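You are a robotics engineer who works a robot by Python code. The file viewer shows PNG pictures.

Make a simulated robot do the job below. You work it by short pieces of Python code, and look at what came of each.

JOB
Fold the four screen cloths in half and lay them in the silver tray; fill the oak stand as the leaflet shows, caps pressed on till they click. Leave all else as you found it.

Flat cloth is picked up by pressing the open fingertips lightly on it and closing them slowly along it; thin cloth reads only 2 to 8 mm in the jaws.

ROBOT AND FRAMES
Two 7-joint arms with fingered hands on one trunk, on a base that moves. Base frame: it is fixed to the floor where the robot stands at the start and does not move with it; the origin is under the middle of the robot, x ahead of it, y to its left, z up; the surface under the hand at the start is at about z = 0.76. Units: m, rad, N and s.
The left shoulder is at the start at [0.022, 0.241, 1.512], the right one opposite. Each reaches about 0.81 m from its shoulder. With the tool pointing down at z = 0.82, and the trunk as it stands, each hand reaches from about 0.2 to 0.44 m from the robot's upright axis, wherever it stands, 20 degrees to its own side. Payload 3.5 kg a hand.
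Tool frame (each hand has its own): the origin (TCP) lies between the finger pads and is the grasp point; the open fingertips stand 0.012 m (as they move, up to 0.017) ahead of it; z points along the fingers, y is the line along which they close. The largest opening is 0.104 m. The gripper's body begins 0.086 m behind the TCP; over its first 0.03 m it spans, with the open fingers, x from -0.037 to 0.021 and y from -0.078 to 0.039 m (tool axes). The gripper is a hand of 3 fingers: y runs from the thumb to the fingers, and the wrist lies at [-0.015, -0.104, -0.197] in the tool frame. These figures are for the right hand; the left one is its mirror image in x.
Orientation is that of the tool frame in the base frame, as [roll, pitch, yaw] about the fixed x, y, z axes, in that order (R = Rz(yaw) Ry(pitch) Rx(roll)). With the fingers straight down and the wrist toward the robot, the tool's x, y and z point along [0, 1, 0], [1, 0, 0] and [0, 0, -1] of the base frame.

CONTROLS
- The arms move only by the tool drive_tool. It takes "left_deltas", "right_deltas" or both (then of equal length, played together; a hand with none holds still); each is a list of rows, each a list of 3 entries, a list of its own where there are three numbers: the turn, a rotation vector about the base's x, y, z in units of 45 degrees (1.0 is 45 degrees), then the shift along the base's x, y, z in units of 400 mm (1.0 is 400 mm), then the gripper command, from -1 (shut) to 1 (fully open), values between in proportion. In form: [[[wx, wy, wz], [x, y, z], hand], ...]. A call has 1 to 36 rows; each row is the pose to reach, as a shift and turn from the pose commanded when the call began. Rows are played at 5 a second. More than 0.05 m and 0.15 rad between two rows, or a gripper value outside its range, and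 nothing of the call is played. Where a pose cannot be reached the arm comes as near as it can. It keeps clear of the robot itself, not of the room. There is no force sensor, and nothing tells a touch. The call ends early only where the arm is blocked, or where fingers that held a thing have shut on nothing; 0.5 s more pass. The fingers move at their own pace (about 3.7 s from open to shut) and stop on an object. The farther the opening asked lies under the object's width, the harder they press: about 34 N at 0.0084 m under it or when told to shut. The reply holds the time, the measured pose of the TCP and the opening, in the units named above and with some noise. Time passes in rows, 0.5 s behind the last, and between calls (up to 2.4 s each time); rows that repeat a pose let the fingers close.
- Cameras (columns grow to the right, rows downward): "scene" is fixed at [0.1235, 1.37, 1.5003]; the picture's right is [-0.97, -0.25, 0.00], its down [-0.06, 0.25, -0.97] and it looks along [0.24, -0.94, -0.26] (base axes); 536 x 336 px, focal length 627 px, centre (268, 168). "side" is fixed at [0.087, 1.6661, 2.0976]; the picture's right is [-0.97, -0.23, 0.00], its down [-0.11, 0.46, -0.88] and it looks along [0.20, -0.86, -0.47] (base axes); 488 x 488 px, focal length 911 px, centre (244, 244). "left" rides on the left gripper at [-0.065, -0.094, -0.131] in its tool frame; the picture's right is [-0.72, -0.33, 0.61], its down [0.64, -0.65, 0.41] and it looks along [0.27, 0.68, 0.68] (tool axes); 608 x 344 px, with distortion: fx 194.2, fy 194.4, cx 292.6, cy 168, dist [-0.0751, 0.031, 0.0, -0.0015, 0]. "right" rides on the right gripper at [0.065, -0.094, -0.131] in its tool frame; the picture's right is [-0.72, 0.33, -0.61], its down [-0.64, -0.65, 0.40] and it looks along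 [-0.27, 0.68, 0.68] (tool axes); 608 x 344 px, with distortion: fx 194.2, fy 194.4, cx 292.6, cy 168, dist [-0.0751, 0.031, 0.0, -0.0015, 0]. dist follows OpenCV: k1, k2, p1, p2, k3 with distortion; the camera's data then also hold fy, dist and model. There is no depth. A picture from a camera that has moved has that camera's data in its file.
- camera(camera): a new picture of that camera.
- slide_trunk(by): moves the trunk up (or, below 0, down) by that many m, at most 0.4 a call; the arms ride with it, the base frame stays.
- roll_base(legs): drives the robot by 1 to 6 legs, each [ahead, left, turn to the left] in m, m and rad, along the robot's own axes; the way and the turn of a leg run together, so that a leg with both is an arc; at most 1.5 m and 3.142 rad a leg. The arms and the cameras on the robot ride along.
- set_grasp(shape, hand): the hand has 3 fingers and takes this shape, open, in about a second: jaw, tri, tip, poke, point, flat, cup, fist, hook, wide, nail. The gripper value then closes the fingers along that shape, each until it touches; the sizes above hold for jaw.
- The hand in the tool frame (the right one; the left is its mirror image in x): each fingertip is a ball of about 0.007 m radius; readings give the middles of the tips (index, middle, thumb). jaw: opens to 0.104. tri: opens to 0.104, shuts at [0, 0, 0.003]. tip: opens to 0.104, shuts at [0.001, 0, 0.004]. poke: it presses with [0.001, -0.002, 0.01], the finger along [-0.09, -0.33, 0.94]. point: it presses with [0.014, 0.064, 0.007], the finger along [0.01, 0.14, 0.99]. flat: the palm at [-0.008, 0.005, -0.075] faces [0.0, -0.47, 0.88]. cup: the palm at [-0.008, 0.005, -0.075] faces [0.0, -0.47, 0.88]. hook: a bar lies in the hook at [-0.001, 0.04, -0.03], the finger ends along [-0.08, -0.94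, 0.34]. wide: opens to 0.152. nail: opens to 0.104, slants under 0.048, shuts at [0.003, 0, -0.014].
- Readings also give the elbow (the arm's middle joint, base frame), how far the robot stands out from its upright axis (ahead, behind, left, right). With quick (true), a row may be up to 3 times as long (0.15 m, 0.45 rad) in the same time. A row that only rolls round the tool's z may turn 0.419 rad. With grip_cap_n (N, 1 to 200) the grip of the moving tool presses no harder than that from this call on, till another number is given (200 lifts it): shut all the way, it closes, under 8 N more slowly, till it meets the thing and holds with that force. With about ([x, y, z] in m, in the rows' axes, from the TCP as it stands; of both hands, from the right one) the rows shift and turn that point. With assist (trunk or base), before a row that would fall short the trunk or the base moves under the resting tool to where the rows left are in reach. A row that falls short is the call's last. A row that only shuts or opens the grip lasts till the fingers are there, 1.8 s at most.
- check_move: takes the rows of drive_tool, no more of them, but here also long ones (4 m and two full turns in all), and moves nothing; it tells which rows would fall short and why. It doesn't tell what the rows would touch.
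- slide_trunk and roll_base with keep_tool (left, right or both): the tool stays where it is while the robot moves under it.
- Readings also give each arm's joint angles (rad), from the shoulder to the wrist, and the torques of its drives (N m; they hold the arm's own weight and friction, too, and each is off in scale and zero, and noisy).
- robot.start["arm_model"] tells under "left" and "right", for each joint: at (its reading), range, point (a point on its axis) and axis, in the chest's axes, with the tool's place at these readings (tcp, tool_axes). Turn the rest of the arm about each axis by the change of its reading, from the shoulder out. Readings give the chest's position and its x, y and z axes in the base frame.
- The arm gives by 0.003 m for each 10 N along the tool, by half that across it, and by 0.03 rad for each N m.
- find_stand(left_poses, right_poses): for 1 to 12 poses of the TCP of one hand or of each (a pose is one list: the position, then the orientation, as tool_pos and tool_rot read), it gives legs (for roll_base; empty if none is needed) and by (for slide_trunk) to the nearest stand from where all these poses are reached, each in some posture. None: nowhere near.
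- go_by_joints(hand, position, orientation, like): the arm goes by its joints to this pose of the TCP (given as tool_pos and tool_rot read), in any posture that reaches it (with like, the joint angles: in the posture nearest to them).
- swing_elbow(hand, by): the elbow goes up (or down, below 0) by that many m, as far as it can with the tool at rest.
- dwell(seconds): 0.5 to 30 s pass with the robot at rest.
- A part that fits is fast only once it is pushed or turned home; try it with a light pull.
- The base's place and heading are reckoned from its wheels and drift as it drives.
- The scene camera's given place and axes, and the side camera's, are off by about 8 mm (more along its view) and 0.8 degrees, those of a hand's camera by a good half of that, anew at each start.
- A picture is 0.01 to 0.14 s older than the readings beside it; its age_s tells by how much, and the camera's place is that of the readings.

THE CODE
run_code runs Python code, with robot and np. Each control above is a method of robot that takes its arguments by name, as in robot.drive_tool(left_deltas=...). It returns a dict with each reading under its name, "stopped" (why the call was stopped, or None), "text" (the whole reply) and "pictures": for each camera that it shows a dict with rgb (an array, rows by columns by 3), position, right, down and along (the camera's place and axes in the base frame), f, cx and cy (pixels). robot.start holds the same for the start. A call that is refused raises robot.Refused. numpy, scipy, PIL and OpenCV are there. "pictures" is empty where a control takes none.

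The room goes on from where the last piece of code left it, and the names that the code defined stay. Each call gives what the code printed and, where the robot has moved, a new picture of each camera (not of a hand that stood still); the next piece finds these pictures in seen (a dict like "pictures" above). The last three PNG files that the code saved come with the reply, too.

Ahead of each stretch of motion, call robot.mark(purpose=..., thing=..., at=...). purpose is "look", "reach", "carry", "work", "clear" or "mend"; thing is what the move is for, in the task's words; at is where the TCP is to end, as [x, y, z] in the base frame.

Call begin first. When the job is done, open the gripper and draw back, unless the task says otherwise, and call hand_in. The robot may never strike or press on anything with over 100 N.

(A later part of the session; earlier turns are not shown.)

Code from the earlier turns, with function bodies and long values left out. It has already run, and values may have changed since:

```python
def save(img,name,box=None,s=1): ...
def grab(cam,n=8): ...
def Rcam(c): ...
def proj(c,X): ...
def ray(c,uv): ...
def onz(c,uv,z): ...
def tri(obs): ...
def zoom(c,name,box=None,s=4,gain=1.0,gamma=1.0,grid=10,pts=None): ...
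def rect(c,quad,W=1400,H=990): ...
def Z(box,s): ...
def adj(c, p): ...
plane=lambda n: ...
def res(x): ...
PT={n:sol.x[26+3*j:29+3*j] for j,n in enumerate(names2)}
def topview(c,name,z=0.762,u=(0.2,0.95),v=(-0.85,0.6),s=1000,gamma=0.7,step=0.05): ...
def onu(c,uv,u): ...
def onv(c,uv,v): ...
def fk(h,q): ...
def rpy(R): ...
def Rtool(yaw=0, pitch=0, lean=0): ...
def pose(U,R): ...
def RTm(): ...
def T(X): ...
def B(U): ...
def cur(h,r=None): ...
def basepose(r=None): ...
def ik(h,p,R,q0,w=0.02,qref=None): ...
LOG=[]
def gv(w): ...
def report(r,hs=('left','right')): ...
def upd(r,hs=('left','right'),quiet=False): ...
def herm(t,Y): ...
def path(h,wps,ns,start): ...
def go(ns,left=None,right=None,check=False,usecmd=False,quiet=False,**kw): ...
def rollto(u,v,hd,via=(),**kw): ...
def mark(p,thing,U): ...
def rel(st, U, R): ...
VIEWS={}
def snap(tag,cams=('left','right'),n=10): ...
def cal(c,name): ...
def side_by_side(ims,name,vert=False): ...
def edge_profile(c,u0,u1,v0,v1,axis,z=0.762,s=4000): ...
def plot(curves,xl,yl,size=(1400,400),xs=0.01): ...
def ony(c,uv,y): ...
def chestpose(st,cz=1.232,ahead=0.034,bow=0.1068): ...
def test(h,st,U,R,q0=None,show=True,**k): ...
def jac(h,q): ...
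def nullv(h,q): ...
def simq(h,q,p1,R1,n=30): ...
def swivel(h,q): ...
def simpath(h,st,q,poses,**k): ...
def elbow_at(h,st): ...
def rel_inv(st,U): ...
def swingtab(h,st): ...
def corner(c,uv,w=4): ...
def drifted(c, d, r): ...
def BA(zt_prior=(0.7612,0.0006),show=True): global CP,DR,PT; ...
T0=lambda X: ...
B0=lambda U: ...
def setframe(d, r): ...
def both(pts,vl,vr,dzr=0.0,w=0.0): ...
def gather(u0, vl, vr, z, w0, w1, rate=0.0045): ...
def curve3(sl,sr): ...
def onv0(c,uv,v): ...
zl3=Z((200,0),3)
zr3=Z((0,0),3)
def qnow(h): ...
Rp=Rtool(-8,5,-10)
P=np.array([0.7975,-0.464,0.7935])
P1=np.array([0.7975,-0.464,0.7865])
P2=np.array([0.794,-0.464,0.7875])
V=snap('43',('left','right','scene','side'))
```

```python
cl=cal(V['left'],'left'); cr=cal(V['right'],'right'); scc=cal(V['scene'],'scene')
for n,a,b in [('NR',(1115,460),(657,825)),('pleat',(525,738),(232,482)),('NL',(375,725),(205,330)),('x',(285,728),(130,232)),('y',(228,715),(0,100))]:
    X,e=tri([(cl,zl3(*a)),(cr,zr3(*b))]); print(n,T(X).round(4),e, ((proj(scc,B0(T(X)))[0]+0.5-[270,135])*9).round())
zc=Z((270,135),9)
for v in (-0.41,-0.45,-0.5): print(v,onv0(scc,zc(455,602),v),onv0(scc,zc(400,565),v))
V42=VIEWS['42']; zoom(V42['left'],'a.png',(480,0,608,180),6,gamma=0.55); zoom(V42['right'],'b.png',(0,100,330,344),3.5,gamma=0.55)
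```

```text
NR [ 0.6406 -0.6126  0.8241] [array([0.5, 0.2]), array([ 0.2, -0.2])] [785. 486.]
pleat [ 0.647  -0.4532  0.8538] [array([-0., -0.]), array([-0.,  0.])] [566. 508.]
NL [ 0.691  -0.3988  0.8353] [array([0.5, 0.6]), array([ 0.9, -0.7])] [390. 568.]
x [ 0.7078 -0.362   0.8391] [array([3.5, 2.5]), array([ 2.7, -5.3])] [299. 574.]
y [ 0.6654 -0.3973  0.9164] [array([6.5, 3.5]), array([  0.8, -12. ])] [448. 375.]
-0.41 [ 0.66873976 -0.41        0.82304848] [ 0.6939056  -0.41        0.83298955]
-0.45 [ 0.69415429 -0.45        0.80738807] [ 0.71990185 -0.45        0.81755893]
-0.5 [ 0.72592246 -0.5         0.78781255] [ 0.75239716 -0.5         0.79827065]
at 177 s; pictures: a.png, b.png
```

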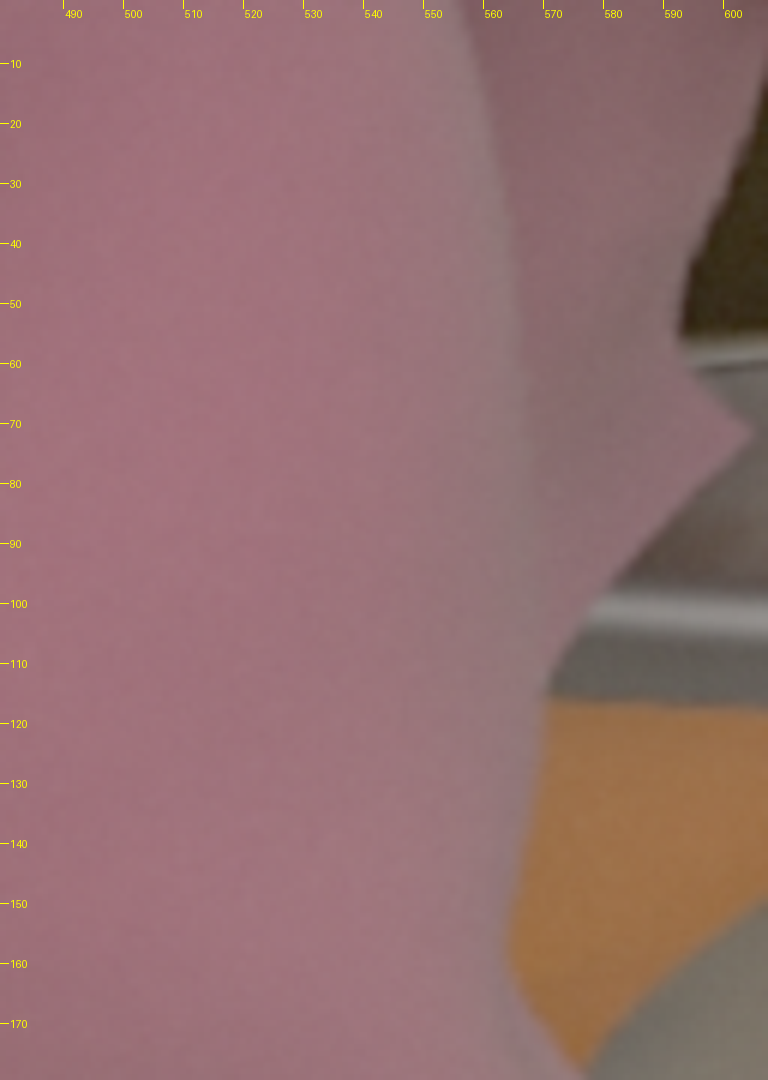

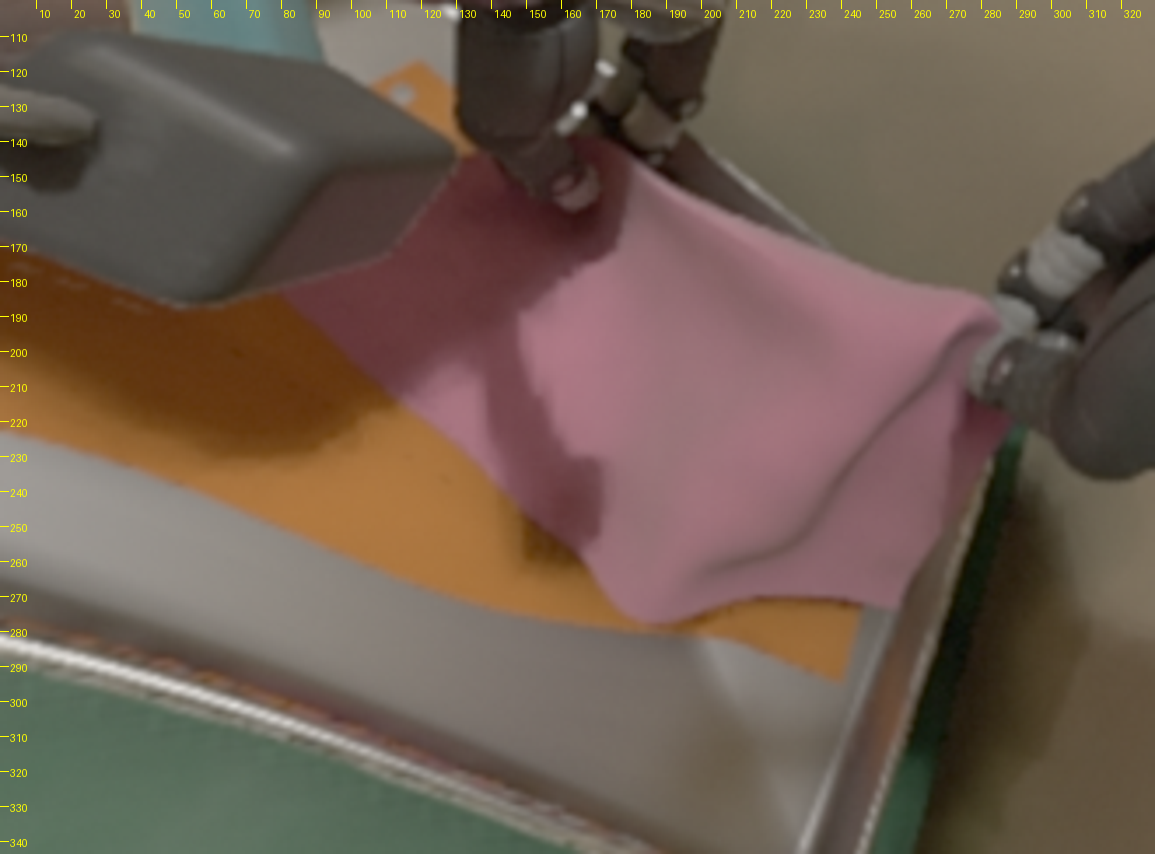

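```python
c39=cal(VIEWS['39']['right'],'right'); p=proj(c39,B([0.7907,-0.6328,0.7696])); print(p)
zoom(VIEWS['39']['right'],'a.png',(240,180,330,280),9,gamma=0.5,pts=p)
zoom(VIEWS['40']['right'],'b.png',(240,180,330,280),9,gamma=0.5)
V=snap('43b',('side','scene'),20)
zoom(V['side'],'c.png',(275,205,350,285),12,gamma=0.6)
```

```text
[[275.67747778 238.55833461]]
at 177 s; pictures: a.png, b.png, c.png
```

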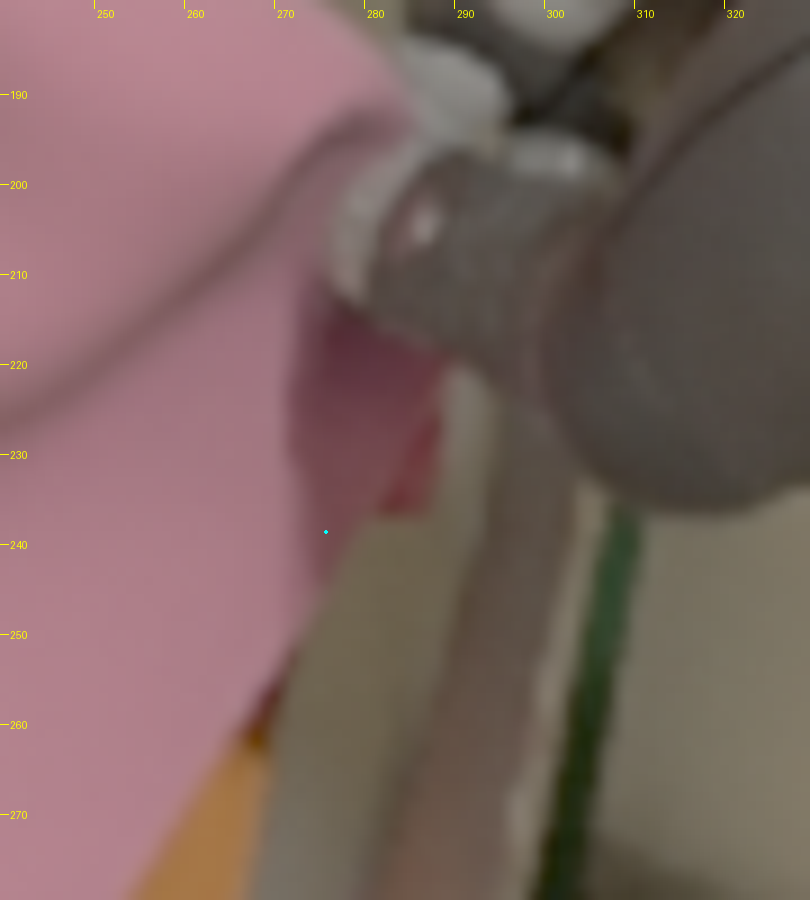

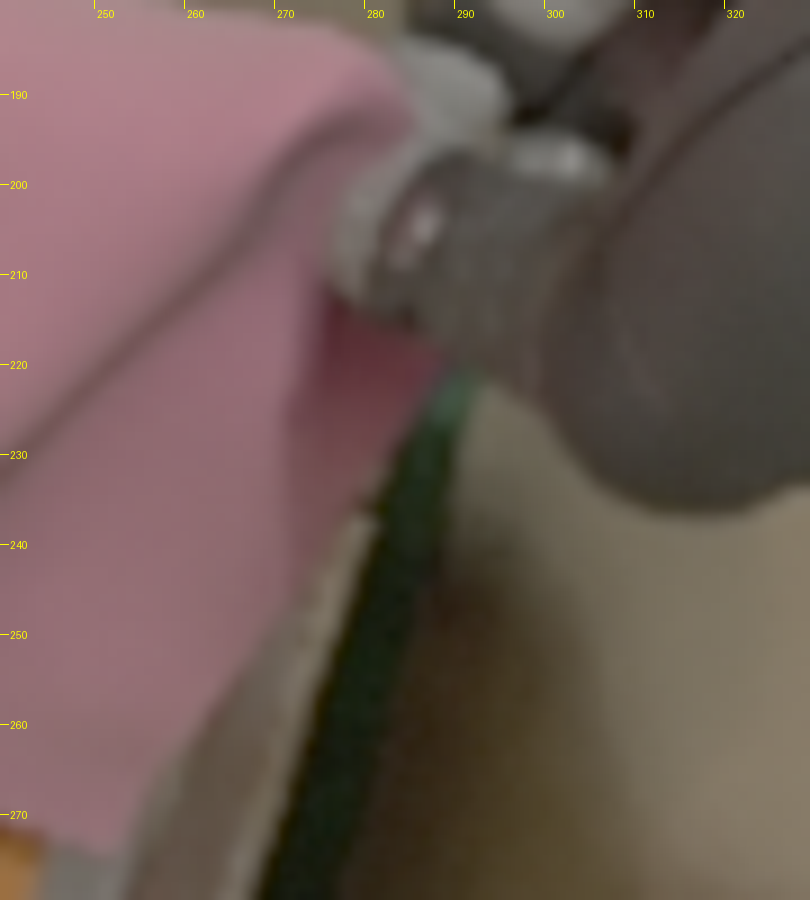

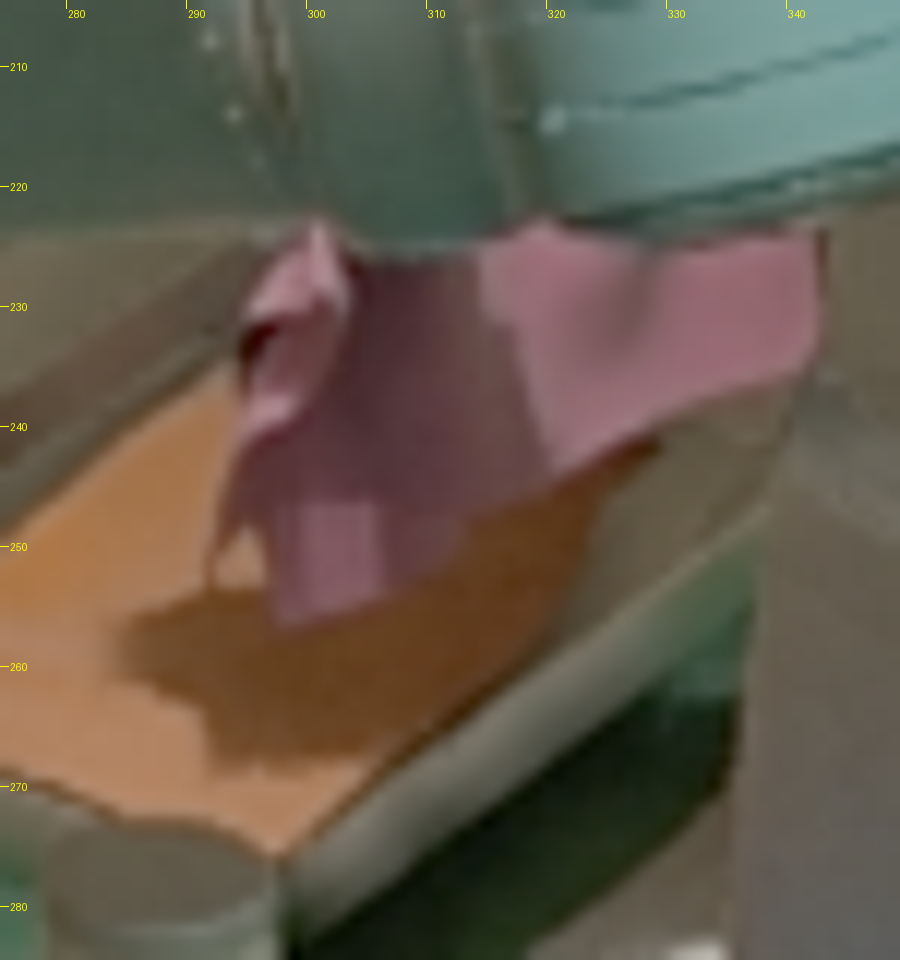

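```python
pts=[(0.625,0.922,8),(0.612,0.890,6),(0.650,0.870,6),(0.710,0.843,6),(0.760,0.811,5),(0.792,0.788,4)]
b=basepose()
simpath('right',b,qnow('right'),[([u,-0.602,z],Rtool(0,p)) for u,z,p in pts])
simpath('left',b,qnow('left'),[([u,-0.422,z],Rtool(0,p)) for u,z,p in pts])
go([3,2,2,3,3,3],**both(pts,-0.422,-0.602),check=True)
```

```text
right [ 0.625 -0.602  0.922] q [ 0.41  0.37 -0.25  2.01  0.43 -1.39  0.09] elbow [ 0.25  -0.63   0.967] wrist [ 0.49 -0.62  1.1 ] sw 26
  right [ 0.612 -0.602  0.89 ] q [ 0.34  0.38 -0.26  1.99  0.42 -1.34  0.08] elbow [ 0.232 -0.626  0.961] wrist [ 0.49 -0.62  1.08] sw 26
  right [ 0.65  -0.602  0.87 ] q [ 0.43  0.32 -0.31  1.8   0.39 -1.25  0.05] elbow [ 0.261 -0.618  0.964] wrist [ 0.53 -0.62  1.06] sw 25
  right [ 0.71  -0.602  0.843] q [ 0.58  0.22 -0.36  1.47  0.37 -1.1  -0.01] elbow [ 0.31  -0.604  0.978] wrist [ 0.59 -0.62  1.03] sw 23
  right [ 0.76  -0.602  0.811] q [ 0.75  0.12 -0.39  1.08  0.38 -0.92 -0.09] elbow [ 0.36  -0.589  1.004] wrist [ 0.64 -0.62  1.  ] sw 21
  right [ 0.792 -0.602  0.788] q [ 0.92  0.02 -0.39  0.66  0.43 -0.73 -0.19] elbow [ 0.405 -0.574  1.042] wrist [ 0.67 -0.62  0.98] sw 20
  left [ 0.625 -0.422  0.922] q [ 1.18  0.06 -1.52  1.77  0.32 -1.96  1.82] elbow [ 0.591 -0.145  1.086] wrist [ 0.49 -0.41  1.1 ] sw 72
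  left [ 0.612 -0.422  0.89 ] q [ 1.12  0.06 -1.56  1.74  0.3  -1.91  1.85] elbow [ 0.582 -0.144  1.071] wrist [ 0.49 -0.41  1.08] sw 71
  left [ 0.65  -0.422  0.87 ] q [ 1.13  0.09 -1.56  1.62  0.3  -1.77  1.8 ] elbow [ 0.587 -0.134  1.072] wrist [ 0.53 -0.41  1.06] sw 73
  left [ 0.71  -0.422  0.843] q [ 1.14  0.1  -1.55  1.41  0.3  -1.56  1.73] elbow [ 0.59  -0.131  1.075] wrist [ 0.59 -0.41  1.03] sw 75
  left [ 0.76  -0.422  0.811] q [ 1.14  0.06 -1.54  1.13  0.32 -1.33  1.65] elbow [ 0.585 -0.143  1.075] wrist [ 0.64 -0.41  1.  ] sw 77
  left [ 0.792 -0.422  0.788] q [ 1.13 -0.01 -1.53  0.86  0.35 -1.15  1.57] elbow [ 0.575 -0.164  1.075] wrist [ 0.67 -0.41  0.98] sw 77
every row is in reach
left fingertips at the last pose, as now bent (base frame): [[0.58, -0.697, 0.785], [0.581, -0.68, 0.787], [0.568, -0.69, 0.786]]
right fingertips at the last pose, as now bent (base frame): [[0.518, -0.853, 0.784], [0.507, -0.867, 0.786], [0.504, -0.852, 0.787]]
at 177 s; pictures: scene, side
```

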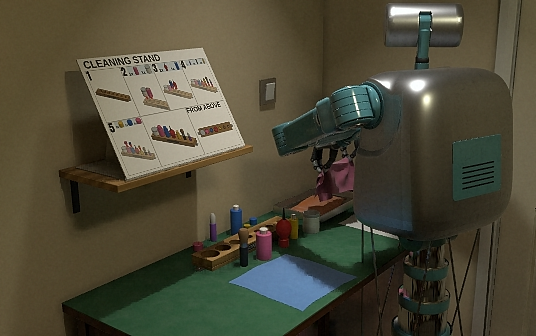

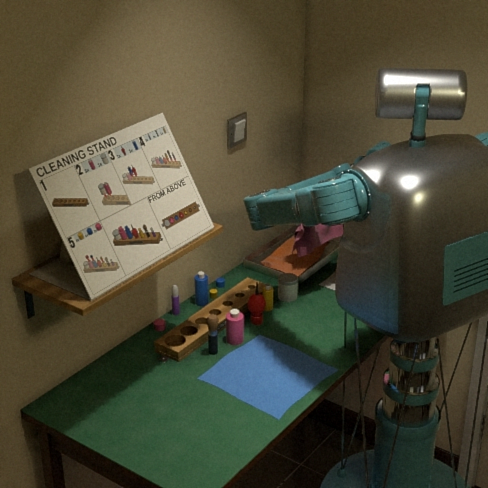

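```python
mark('mend','pink screen cloth',[0.792,-0.602,0.788])
go([3,2,2,3,3,4],**both(pts,-0.422,-0.602))
V=snap('44',('left','right','scene','side'))
zoom(V['left'],'a.png',(200,0,608,344),3,gamma=0.6,grid=20)
zoom(V['right'],'b.png',(0,0,408,344),3,gamma=0.6,grid=20)
zoom(V['side'],'c.png',(235,215,345,285),10,gamma=0.6,grid=10)
```

```text
t 180.5 stopped None base [  0.211  -0.253 -19.907] chest z 1.2317 out [0.71, 0.24, 0.29, 0.32]
  left [ 0.7923 -0.4223  0.7883] z-axis [ 0.074  0.003 -0.997] y-axis [0.997 0.003 0.074] w 0.0012 elbow [ 0.583 -0.16   1.071] q [ 1.12  0.   -1.52  0.91  0.33 -1.18  1.58] 
     tips [[-0.0059, 0.0086, 0.0045], [0.0116, 0.0033, 0.0016], [-0.0038, -0.0042, 0.0006]] tau [17.29, -0.93, 4.63, 2.54, -0.75, -0.02, 0.05]
  right [ 0.7923 -0.6014  0.7876] z-axis [ 0.079  0.002 -0.997] y-axis [ 0.997 -0.003  0.079] w 0.0037 elbow [ 0.4   -0.587  1.033] q [ 0.89  0.08 -0.52  0.76  0.48 -0.74 -0.09] 
     tips [[0.0072, 0.0108, 0.0041], [-0.0102, 0.0059, 0.0023], [0.0018, -0.0009, 0.0006]] tau [15.29, -0.73, 2.25, 5.85, 0.01, 0.65, 0.14]
at 180 s; pictures: scene, right, left, side, a.png, b.png, c.png
```

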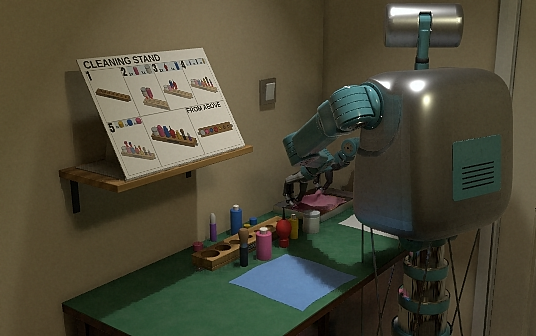

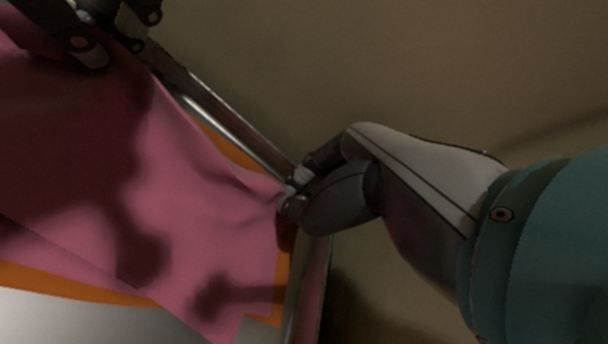

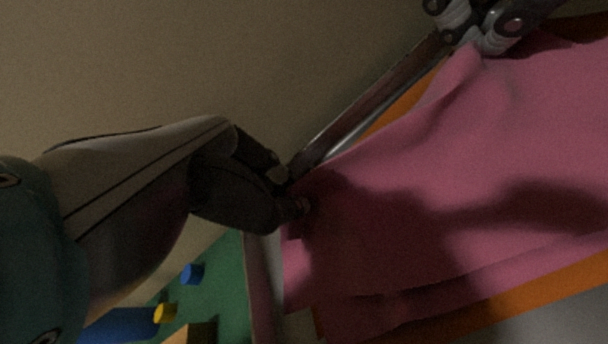

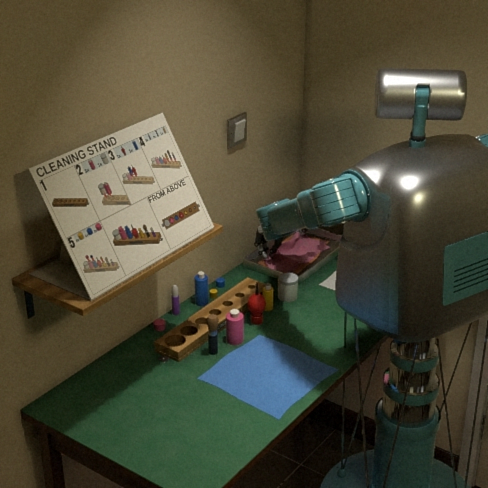

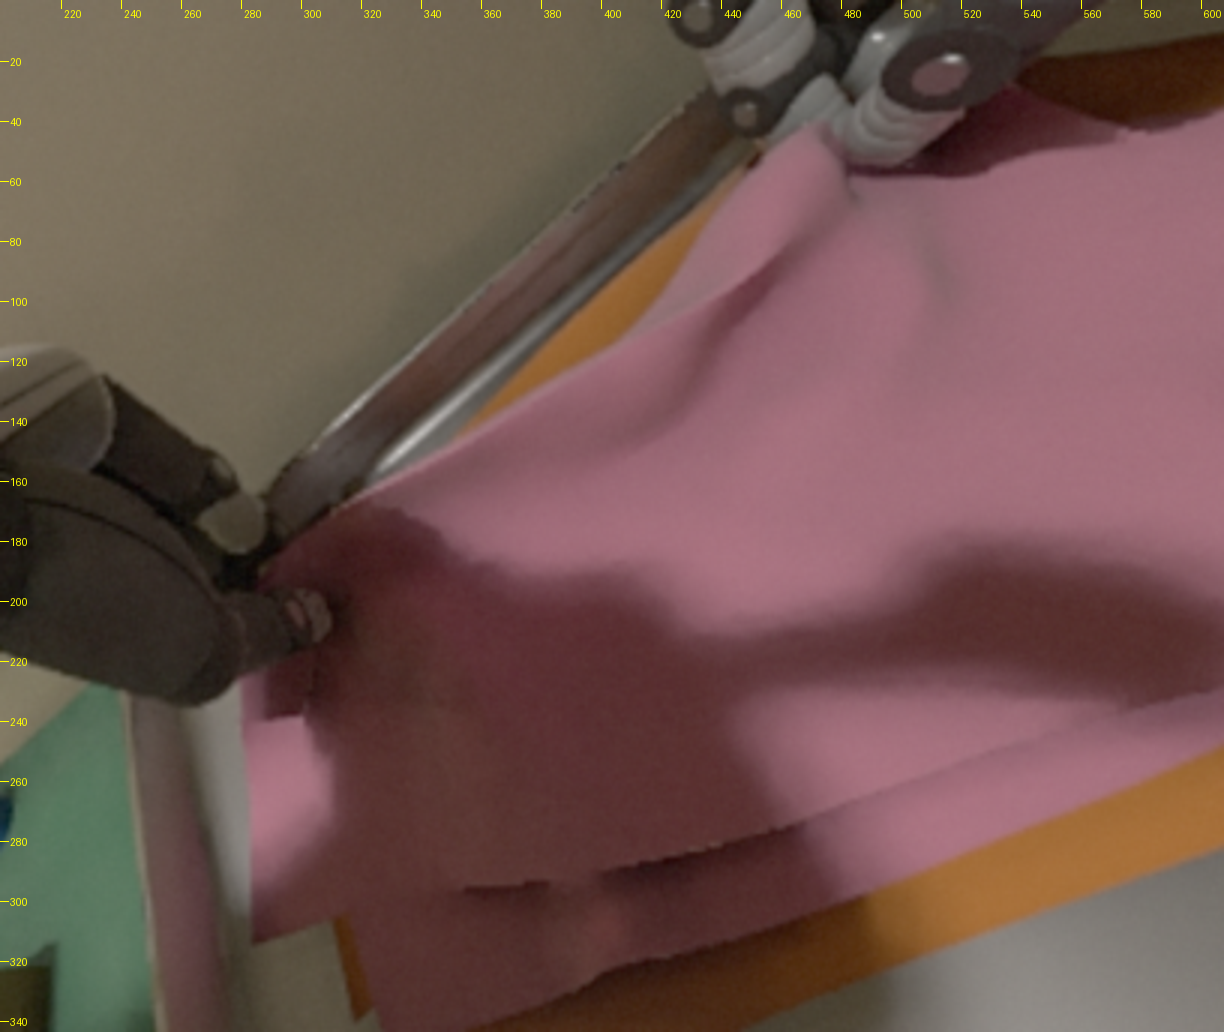

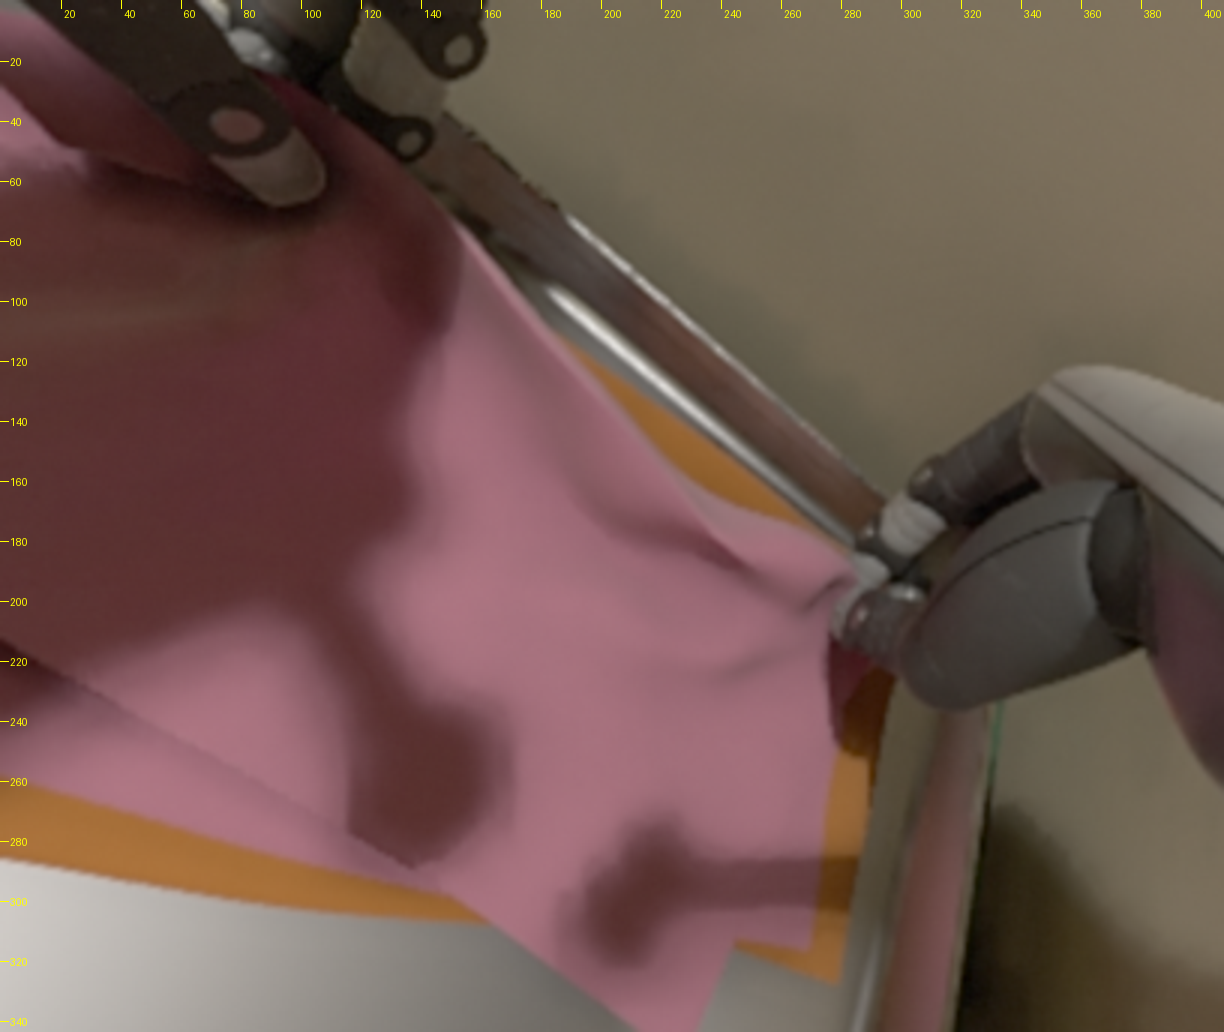

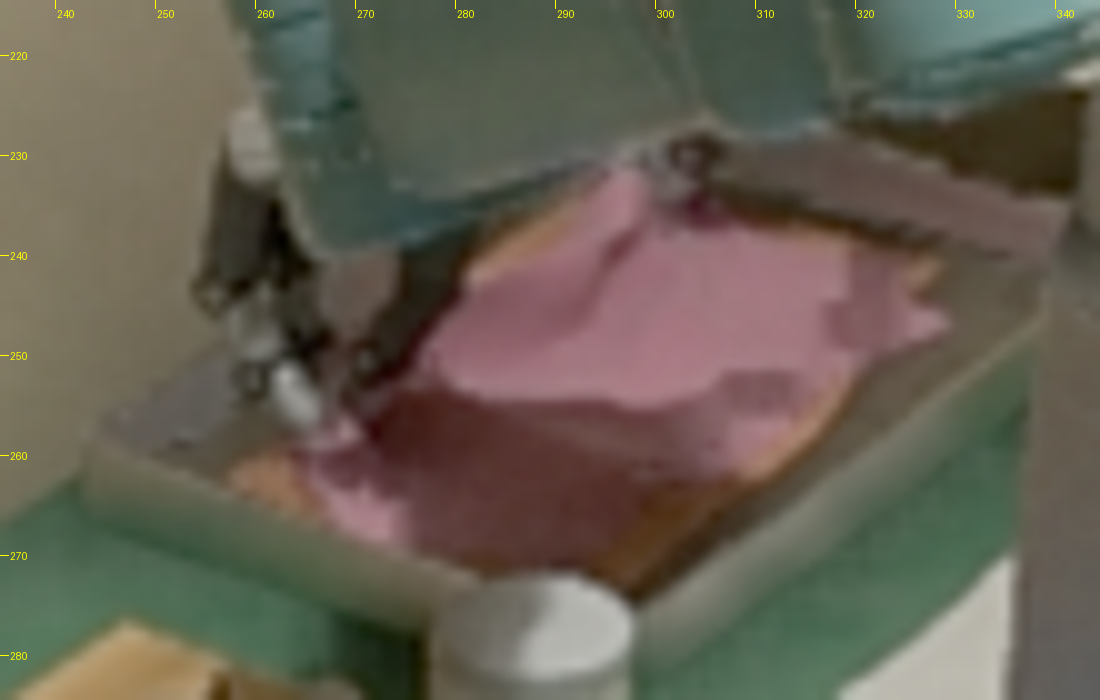

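```python
mark('clear','pink screen cloth',[0.765,-0.602,0.87])
w=both([(0.793,0.789,4),(0.796,0.817,10),(0.765,0.87,12)],-0.422,-0.602,w=0.034)
r=go([6,3,3],**w)
V=snap('45',('left','right','scene','side'))
cl=cal(V['left'],'left'); cr=cal(V['right'],'right')
side_by_side([topview(cl,None,z=0.773,u=(0.6,0.9),v=(-0.72,-0.3),s=1500,gamma=0.6),topview(cr,None,z=0.773,u=(0.6,0.9),v=(-0.72,-0.3),s=1500,gamma=0.6)],'a.png')
zoom(V['left'],'b.png',(200,50,608,344),3,gamma=0.6,grid=20)
zoom(V['side'],'c.png',(235,215,345,285),10,gamma=0.6,grid=10)
```

```text
t 184.1 stopped None base [  0.211  -0.253 -19.907] chest z 1.2318 out [0.7, 0.24, 0.31, 0.37]
  left [ 0.7653 -0.4218  0.8699] z-axis [ 0.21  -0.005 -0.978] y-axis [ 0.978 -0.     0.21 ] w 0.0322 elbow [ 0.607 -0.13   1.092] q [ 1.21  0.12 -1.56  1.36  0.26 -1.5   1.71] 
     tips [[-0.006, 0.0245, 0.0043], [0.0111, 0.0235, 0.004], [0.001, -0.0245, 0.0034]] tau [17.0, -1.23, 6.4, 2.02, -0.72, -0.03, -0.04]
  right [ 0.7645 -0.602   0.8694] z-axis [ 0.204 -0.006 -0.979] y-axis [ 0.979 -0.003  0.204] w 0.0338 elbow [ 0.345 -0.619  1.   ] q [ 0.71  0.24 -0.47  1.36  0.4  -0.96  0.07] 
     tips [[0.006, 0.0242, 0.0039], [-0.0108, 0.0237, 0.0047], [-0.0002, -0.0238, 0.0033]] tau [14.36, -0.2, 3.19, 5.4, 0.1, 0.67, 0.03]
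at 184 s; pictures: scene, right, left, side, a.png, b.png, c.png
```

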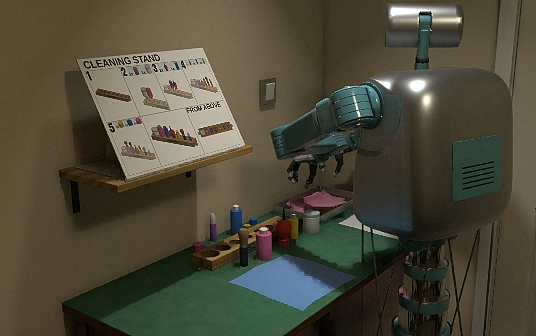

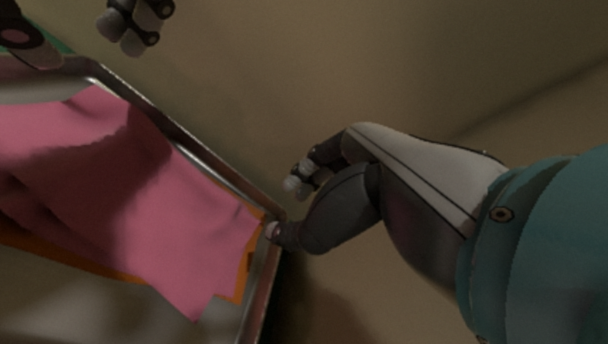

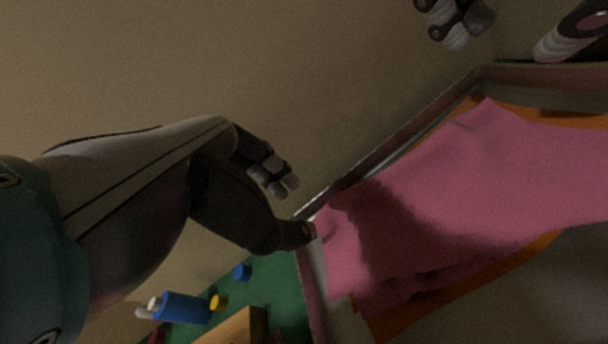

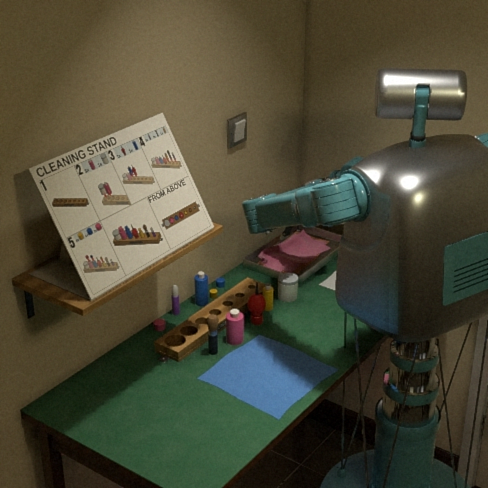

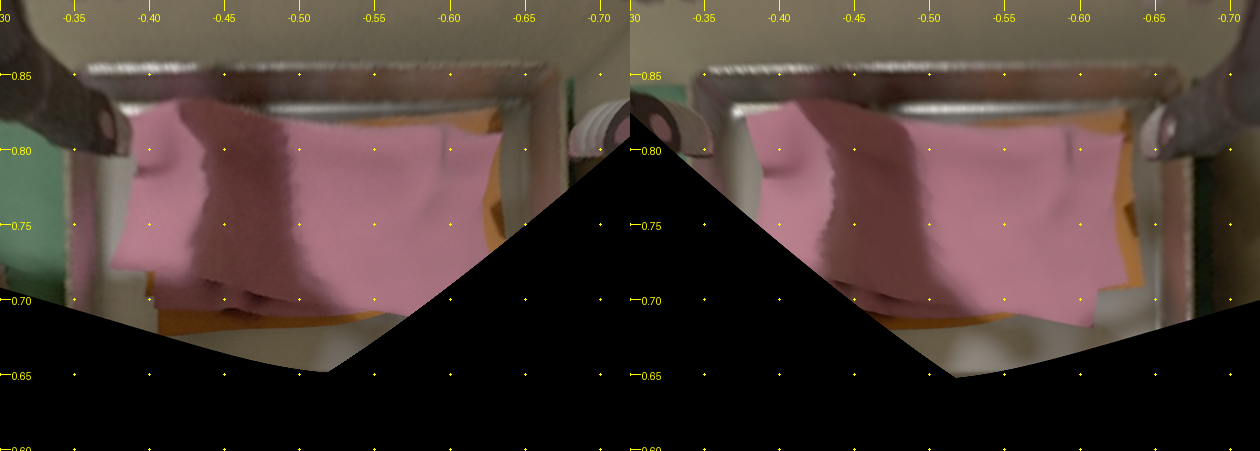

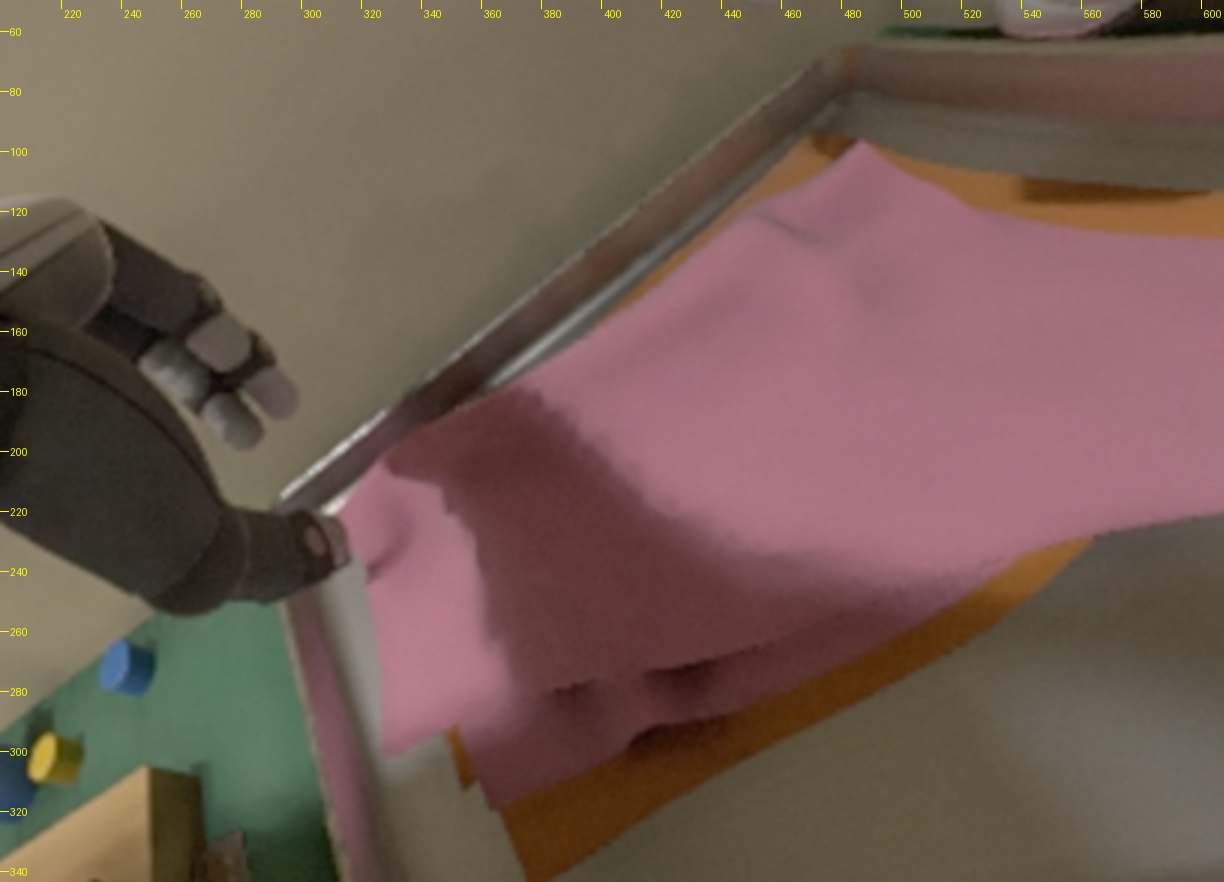

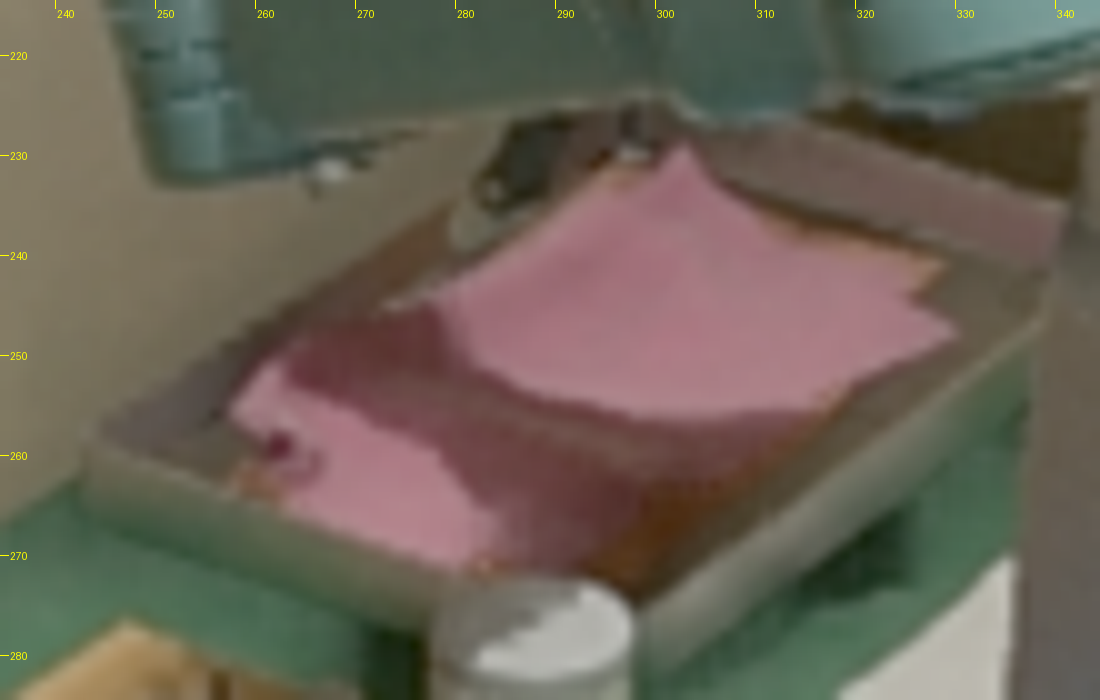

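```python
for i,r in enumerate(LOG):
    try:
        s='%2d t%.0f '%(i,r['time_s'])
        for h in ('left','right'):
            p=T(r[h+'_tool_pos']); ft=np.array(r[h+'_fingertips'])
            s+='| %s w%.4f th y%.4f '%(p.round(3),r[h+'_gripper_width'],ft[2][1])
        print(s,r['stopped'])
    except Exception as e: print(i,e)
for k,v in VIEWS.items():
    c=list(v.values())[0]
    if 'read' in c: print(k,round(c['read']['time_s']),end='; ')
```

```text
 0 t3 | [0.334 0.315 1.125] w0.0620 th y-0.0389 | [0.406 0.138 1.125] w0.0614 th y-0.0368  None
 1 t6 | [0.474 0.4   1.125] w0.0623 th y-0.0389 | [0.471 0.21  1.125] w0.0611 th y-0.0383  None
 2 t10 | [0.474 0.401 0.846] w0.0623 th y-0.0389 | [0.471 0.211 0.845] w0.0611 th y-0.0383  None
 3 t12 | [0.473 0.407 0.772] w0.0623 th y-0.0389 | [0.471 0.22  0.773] w0.0611 th y-0.0383  None
 4 t13 | [0.474 0.406 0.772] w0.0648 th y-0.0426 | [0.471 0.221 0.772] w0.0601 th y-0.0391  stopped in row 2 (left hand): the held thing left the tool; the commanded pose is now the measured one
 5 t20 | [0.475 0.406 0.772] w0.0031 th y0.0009 | [0.471 0.223 0.773] w0.0031 th y-0.0030  None
 6 t23 | [0.474 0.406 0.912] w0.0022 th y0.0001 | [0.473 0.221 0.912] w0.0022 th y-0.0092  None
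 7 t27 | [0.474 0.406 0.912] w0.0022 th y0.0001 | [0.458 0.266 0.786] w0.0487 th y-0.0324  None
 8 t34 | [0.474 0.406 0.912] w0.0022 th y0.0001 | [0.458 0.27  0.787] w0.0037 th y-0.0036  None
 9 t36 | [0.475 0.406 0.925] w0.0022 th y0.0001 | [0.471 0.226 0.916] w0.0015 th y-0.0028  None
10 t39 | [0.506 0.227 0.935] w0.0019 th y0.0009 | [0.566 0.056 0.928] w0.0012 th y-0.0028  None
11 t43 | [0.506 0.227 0.935] w0.0019 th y0.0009 | [0.566 0.056 0.928] w0.0012 th y-0.0028  None
12 t48 | [ 0.47  -0.35   0.935] w0.0019 th y0.0009 | [ 0.47  -0.53   0.928] w0.0012 th y-0.0028  None
13 t51 | [ 0.639 -0.412  0.935] w0.0019 th y0.0009 | [ 0.64  -0.592  0.927] w0.0012 th y-0.0028  None
14 t55 | [ 0.706 -0.423  0.868] w0.0019 th y0.0009 | [ 0.706 -0.604  0.861] w0.0012 th y-0.0028  None
15 t62 | [ 0.812 -0.423  0.803] w0.0019 th y0.0009 | [ 0.812 -0.604  0.801] w0.0012 th y-0.0028  None
16 t69 | [ 0.787 -0.423  0.782] w0.0019 th y0.0009 | [ 0.788 -0.604  0.783] w0.0012 th y-0.0028  None
17 t74 | [ 0.77  -0.422  0.865] w0.0440 th y-0.0298 | [ 0.769 -0.604  0.864] w0.0443 th y-0.0304  None
18 t77 | [ 0.538 -0.154  0.865] w0.0440 th y-0.0298 | [ 0.538 -0.336  0.864] w0.0443 th y-0.0304  None
19 t79 | [ 0.452 -0.152  0.815] w0.0434 th y-0.0294 | [ 0.452 -0.333  0.815] w0.0437 th y-0.0304  None
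20 t82 | [ 0.454 -0.149  0.772] w0.0301 th y-0.0216 | [ 0.453 -0.342  0.772] w0.0304 th y-0.0234  stopped in row 9 (left hand): the held thing left the tool; the commanded pose is now the measured one
21 t84 | [ 0.454 -0.149  0.771] w0.0121 th y-0.0100 | [ 0.454 -0.342  0.772] w0.0112 th y-0.0101  None
22 t90 | [ 0.468 -0.149  0.778] w0.0853 th y-0.0503 | [ 0.468 -0.342  0.777] w0.0843 th y-0.0505  None
23 t100 | [ 0.469 -0.149  0.771] w0.0239 th y-0.0092 | [ 0.469 -0.341  0.772] w0.0450 th y-0.0309  stopped in row 13 (right hand): the held thing left the tool; the commanded pose is now the measured one
24 t102 | [ 0.47  -0.149  0.772] w0.0065 th y0.0020 | [ 0.468 -0.343  0.81 ] w0.0493 th y-0.0325  None
25 t104 | [ 0.47  -0.154  0.84 ] w0.0056 th y0.0023 | [ 0.468 -0.342  0.809] w0.0493 th y-0.0325  None
26 t108 | [ 0.47  -0.154  0.84 ] w0.0056 th y0.0023 | [ 0.477 -0.333  0.774] w0.0053 th y0.0000  None
27 t110 | [ 0.45  -0.152  0.935] w0.0056 th y0.0023 | [ 0.45  -0.331  0.935] w0.0025 th y0.0000  None
28 t112 | [ 0.45  -0.152  0.935] w0.0056 th y0.0023 | [ 0.45  -0.331  0.935] w0.0025 th y0.0000  None
29 t116 | [ 0.525 -0.16   0.779] w0.0053 th y0.0020 | [ 0.519 -0.33   0.826] w0.0025 th y0.0000  None
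30 t118 | [ 0.51  -0.144  0.849] w0.0425 th y-0.0305 | [ 0.519 -0.33   0.825] w0.0025 th y0.0000  None
31 t120 | [ 0.499 -0.125  0.85 ] w0.0425 th y-0.0305 | [ 0.512 -0.305  0.895] w0.0025 th y0.0000  None
32 t124 | [ 0.496 -0.172  0.771] w0.1011 th y-0.0599 | [ 0.512 -0.305  0.895] w0.0025 th y0.0000  None
33 t127 | [ 0.516 -0.169  0.771] w0.0648 th y-0.0439 | [ 0.512 -0.305  0.895] w0.0025 th y0.0000  None
34 t130 | [ 0.461 -0.07   0.869] w0.0493 th y-0.0334 | [ 0.485 -0.27   0.989] w0.0025 th y0.0000  None
35 t133 | [ 0.49 -0.13  0.86] w0.0496 th y-0.0334 | [ 0.51  -0.36   0.915] w0.0025 th y0.0000  None
36 t135 | [ 0.544 -0.196  0.84 ] w0.0496 th y-0.0334 | [ 0.515 -0.385  0.932] w0.0025 th y0.0007  None
37 t138 | [ 0.544 -0.296  0.801] w0.0456 th y-0.0302 | [ 0.515 -0.385  0.932] w0.0025 th y-0.0001  None
38 t142 | [ 0.543 -0.298  0.801] w0.0047 th y-0.0054 | [ 0.515 -0.385  0.932] w0.0025 th y-0.0001  None
39 t146 | [ 0.451 -0.187  0.934] w0.0000 th y-0.0054 | [ 0.45  -0.353  0.935] w0.0025 th y-0.0001  None
40 t148 | [ 0.451 -0.187  0.934] w0.0000 th y-0.0054 | [ 0.45  -0.353  0.935] w0.0025 th y-0.0001  None
41 t151 | [ 0.691 -0.46   0.934] w0.0000 th y-0.0054 | [ 0.69  -0.627  0.935] w0.0025 th y-0.0001  None
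42 t155 | [ 0.79  -0.434  0.787] w0.0000 th y-0.0054 | [ 0.791 -0.603  0.787] w0.0025 th y0.0008  None
43 t159 | [ 0.77  -0.434  0.865] w0.0325 th y-0.0240 | [ 0.769 -0.605  0.865] w0.0341 th y-0.0254  None
44 t161 | [ 0.77  -0.434  0.865] w0.0325 th y-0.0240 | [ 0.802 -0.598  0.787] w0.0301 th y-0.0228  None
45 t163 | [ 0.77  -0.434  0.865] w0.0325 th y-0.0240 | [ 0.802 -0.598  0.785] w0.0065 th y-0.0019  None
46 t165 | [ 0.77  -0.434  0.865] w0.0325 th y-0.0240 | [ 0.78  -0.592  0.839] w0.0040 th y-0.0015  None
47 t167 | [ 0.765 -0.387  0.855] w0.0347 th y-0.0255 | [ 0.748 -0.594  0.897] w0.0040 th y-0.0015  None
48 t169 | [ 0.798 -0.463  0.793] w0.0338 th y-0.0255 | [ 0.748 -0.593  0.897] w0.0040 th y-0.0015  None
49 t172 | [ 0.794 -0.463  0.788] w0.0065 th y-0.0038 | [ 0.748 -0.593  0.897] w0.0040 th y-0.0015  None
50 t173 | [ 0.794 -0.464  0.788] w0.0065 th y-0.0038 | [ 0.748 -0.593  0.897] w0.0037 th y-0.0015  None
51 t176 | [ 0.679 -0.426  0.929] w0.0012 th y-0.0042 | [ 0.68  -0.603  0.93 ] w0.0037 th y-0.0015  None
52 t180 | [ 0.792 -0.422  0.788] w0.0012 th y-0.0042 | [ 0.792 -0.601  0.788] w0.0037 th y-0.0009  None
53 t184 | [ 0.765 -0.422  0.87 ] w0.0322 th y-0.0245 | [ 0.764 -0.602  0.869] w0.0338 th y-0.0238  None
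0 0; 1 3; 2 6; 3 10; 4 12; 5 20; 6 23; 7 27; 8 36; 8b 36; 9 48; 10 51; 11 55; 12 62; 13 69; 14 74; 15 79; 16 82; 17 84; 18 100; 19 104; 20 108; 21 110; 22 112; 23 116; 24 118; 25 120; 26 124; 27 127; 28 130; 29 133; 30 135; 30s 135; 31 138; 32 142; 33 146; 34 151; 35 155; 36 159; 36b 159; 37 161; 38 163; 39 165; 40 167; 41 169; 42 172; 43 176; 43b 176; 44 180; 45 184;
at 184 s; pictures: none, as the robot has not moved
```

```python
zoom(VIEWS['5']['left'],'a.png',(200,0,608,344),3,gamma=0.7,grid=20)
zoom(VIEWS['5']['right'],'b.png',(0,0,408,344),3,gamma=0.7,grid=20)
zoom(VIEWS['18']['right'],'c.png',(0,0,408,344),3,gamma=0.7,grid=20)
for i in (3,4,5,6,23,24): print(i,LOG[i]['left_fingertips'],LOG[i]['right_fingertips'],LOG[i]['left_joint torques'][:4],LOG[i]['right_joint torques'][:4])
print({k:np.round(v,3) for k,v in PT.items() if k[0] in 'obwp'})
```

```text
3 [[-0.0063, 0.0367, 0.0042], [0.0112, 0.0371, 0.0032], [-0.0003, -0.0389, 0.004]] [[0.0063, 0.0367, 0.0038], [-0.011, 0.0365, 0.0041], [0.0001, -0.0383, 0.0031]] [5.41, 0.9, 2.46, 5.06] [6.52, -3.25, 1.24, 5.43]
4 [[-0.0054, 0.0375, 0.0036], [0.0108, 0.0382, 0.0039], [0.0001, -0.0426, 0.0032]] [[0.007, 0.0381, 0.0037], [-0.011, 0.0365, 0.0041], [-0.0004, -0.0391, 0.0032]] [6.43, 1.15, 3.17, 4.67] [7.76, -3.52, 1.29, 5.19]
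5 [[-0.007, 0.0091, 0.0027], [0.0101, 0.0056, 0.0021], [-0.0024, 0.0009, -0.0007]] [[0.0053, 0.0046, 0.0023], [-0.0121, 0.0068, 0.0026], [-0.0005, -0.003, 0.0008]] [3.9, 1.62, 1.93, 3.38] [5.64, -0.94, 1.63, 2.98]
6 [[-0.0074, 0.0086, 0.0039], [0.0101, 0.0056, 0.0021], [-0.0023, 0.0001, 0.0]] [[0.0068, 0.0058, 0.0058], [-0.0122, 0.0055, 0.0039], [-0.001, -0.0092, 0.0014]] [9.02, 0.9, 3.02, 4.4] [9.24, -4.18, 1.34, 4.71]
23 [[-0.005, 0.0168, 0.0032], [0.011, 0.0205, 0.0033], [-0.0006, -0.0092, 0.0014]] [[0.0062, 0.0295, 0.0037], [-0.0113, 0.03, 0.0036], [-0.0003, -0.0309, 0.0032]] [13.32, -1.56, 4.58, 3.15] [12.69, 0.64, 2.99, 4.86]
24 [[-0.0062, 0.0121, 0.0027], [0.0112, 0.0087, 0.0019], [0.0007, 0.002, -0.0022]] [[0.0056, 0.0324, 0.0044], [-0.0109, 0.0312, 0.0042], [0.0009, -0.0325, 0.0032]] [14.9, -1.6, 4.93, 3.67] [13.33, 0.96, 3.51, 5.03]
{'bFL': array([ 0.611, -0.088,  0.761]), 'bFR': array([ 0.504, -0.313,  0.761]), 'bNL': array([0.384, 0.023, 0.761]), 'bNR': array([ 0.277, -0.202,  0.761]), 'blowT': array([ 0.524, -0.371,  0.885]), 'bluT': array([ 0.693, -0.432,  0.858]), 'brT': array([ 0.603, -0.214,  0.87 ]), 'oFL': array([0.72 , 0.179, 0.762]), 'oFR': array([ 0.621, -0.052,  0.761]), 'oNR': array([0.389, 0.05 , 0.761]), 'pFL': array([ 0.497, -0.339,  0.761]), 'pNL': array([ 0.265, -0.24 ,  0.761]), 'pNR': array([ 0.169, -0.47 ,  0.761]), 'penT': array([ 0.748, -0.364,  0.853]), 'pinkT': array([ 0.56, -0.27,  0.85]), 'pFR': array([ 0.401, -0.573,  0.761]), 'wFL': array([ 0.388, -0.609,  0.761]), 'wFR': array([ 0.284, -0.831,  0.761]), 'wNR': array([ 0.055, -0.721,  0.761]), 'oNL': array([0.486, 0.28 , 0.761])}
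at 184 s; pictures: a.png, b.png, c.png
```

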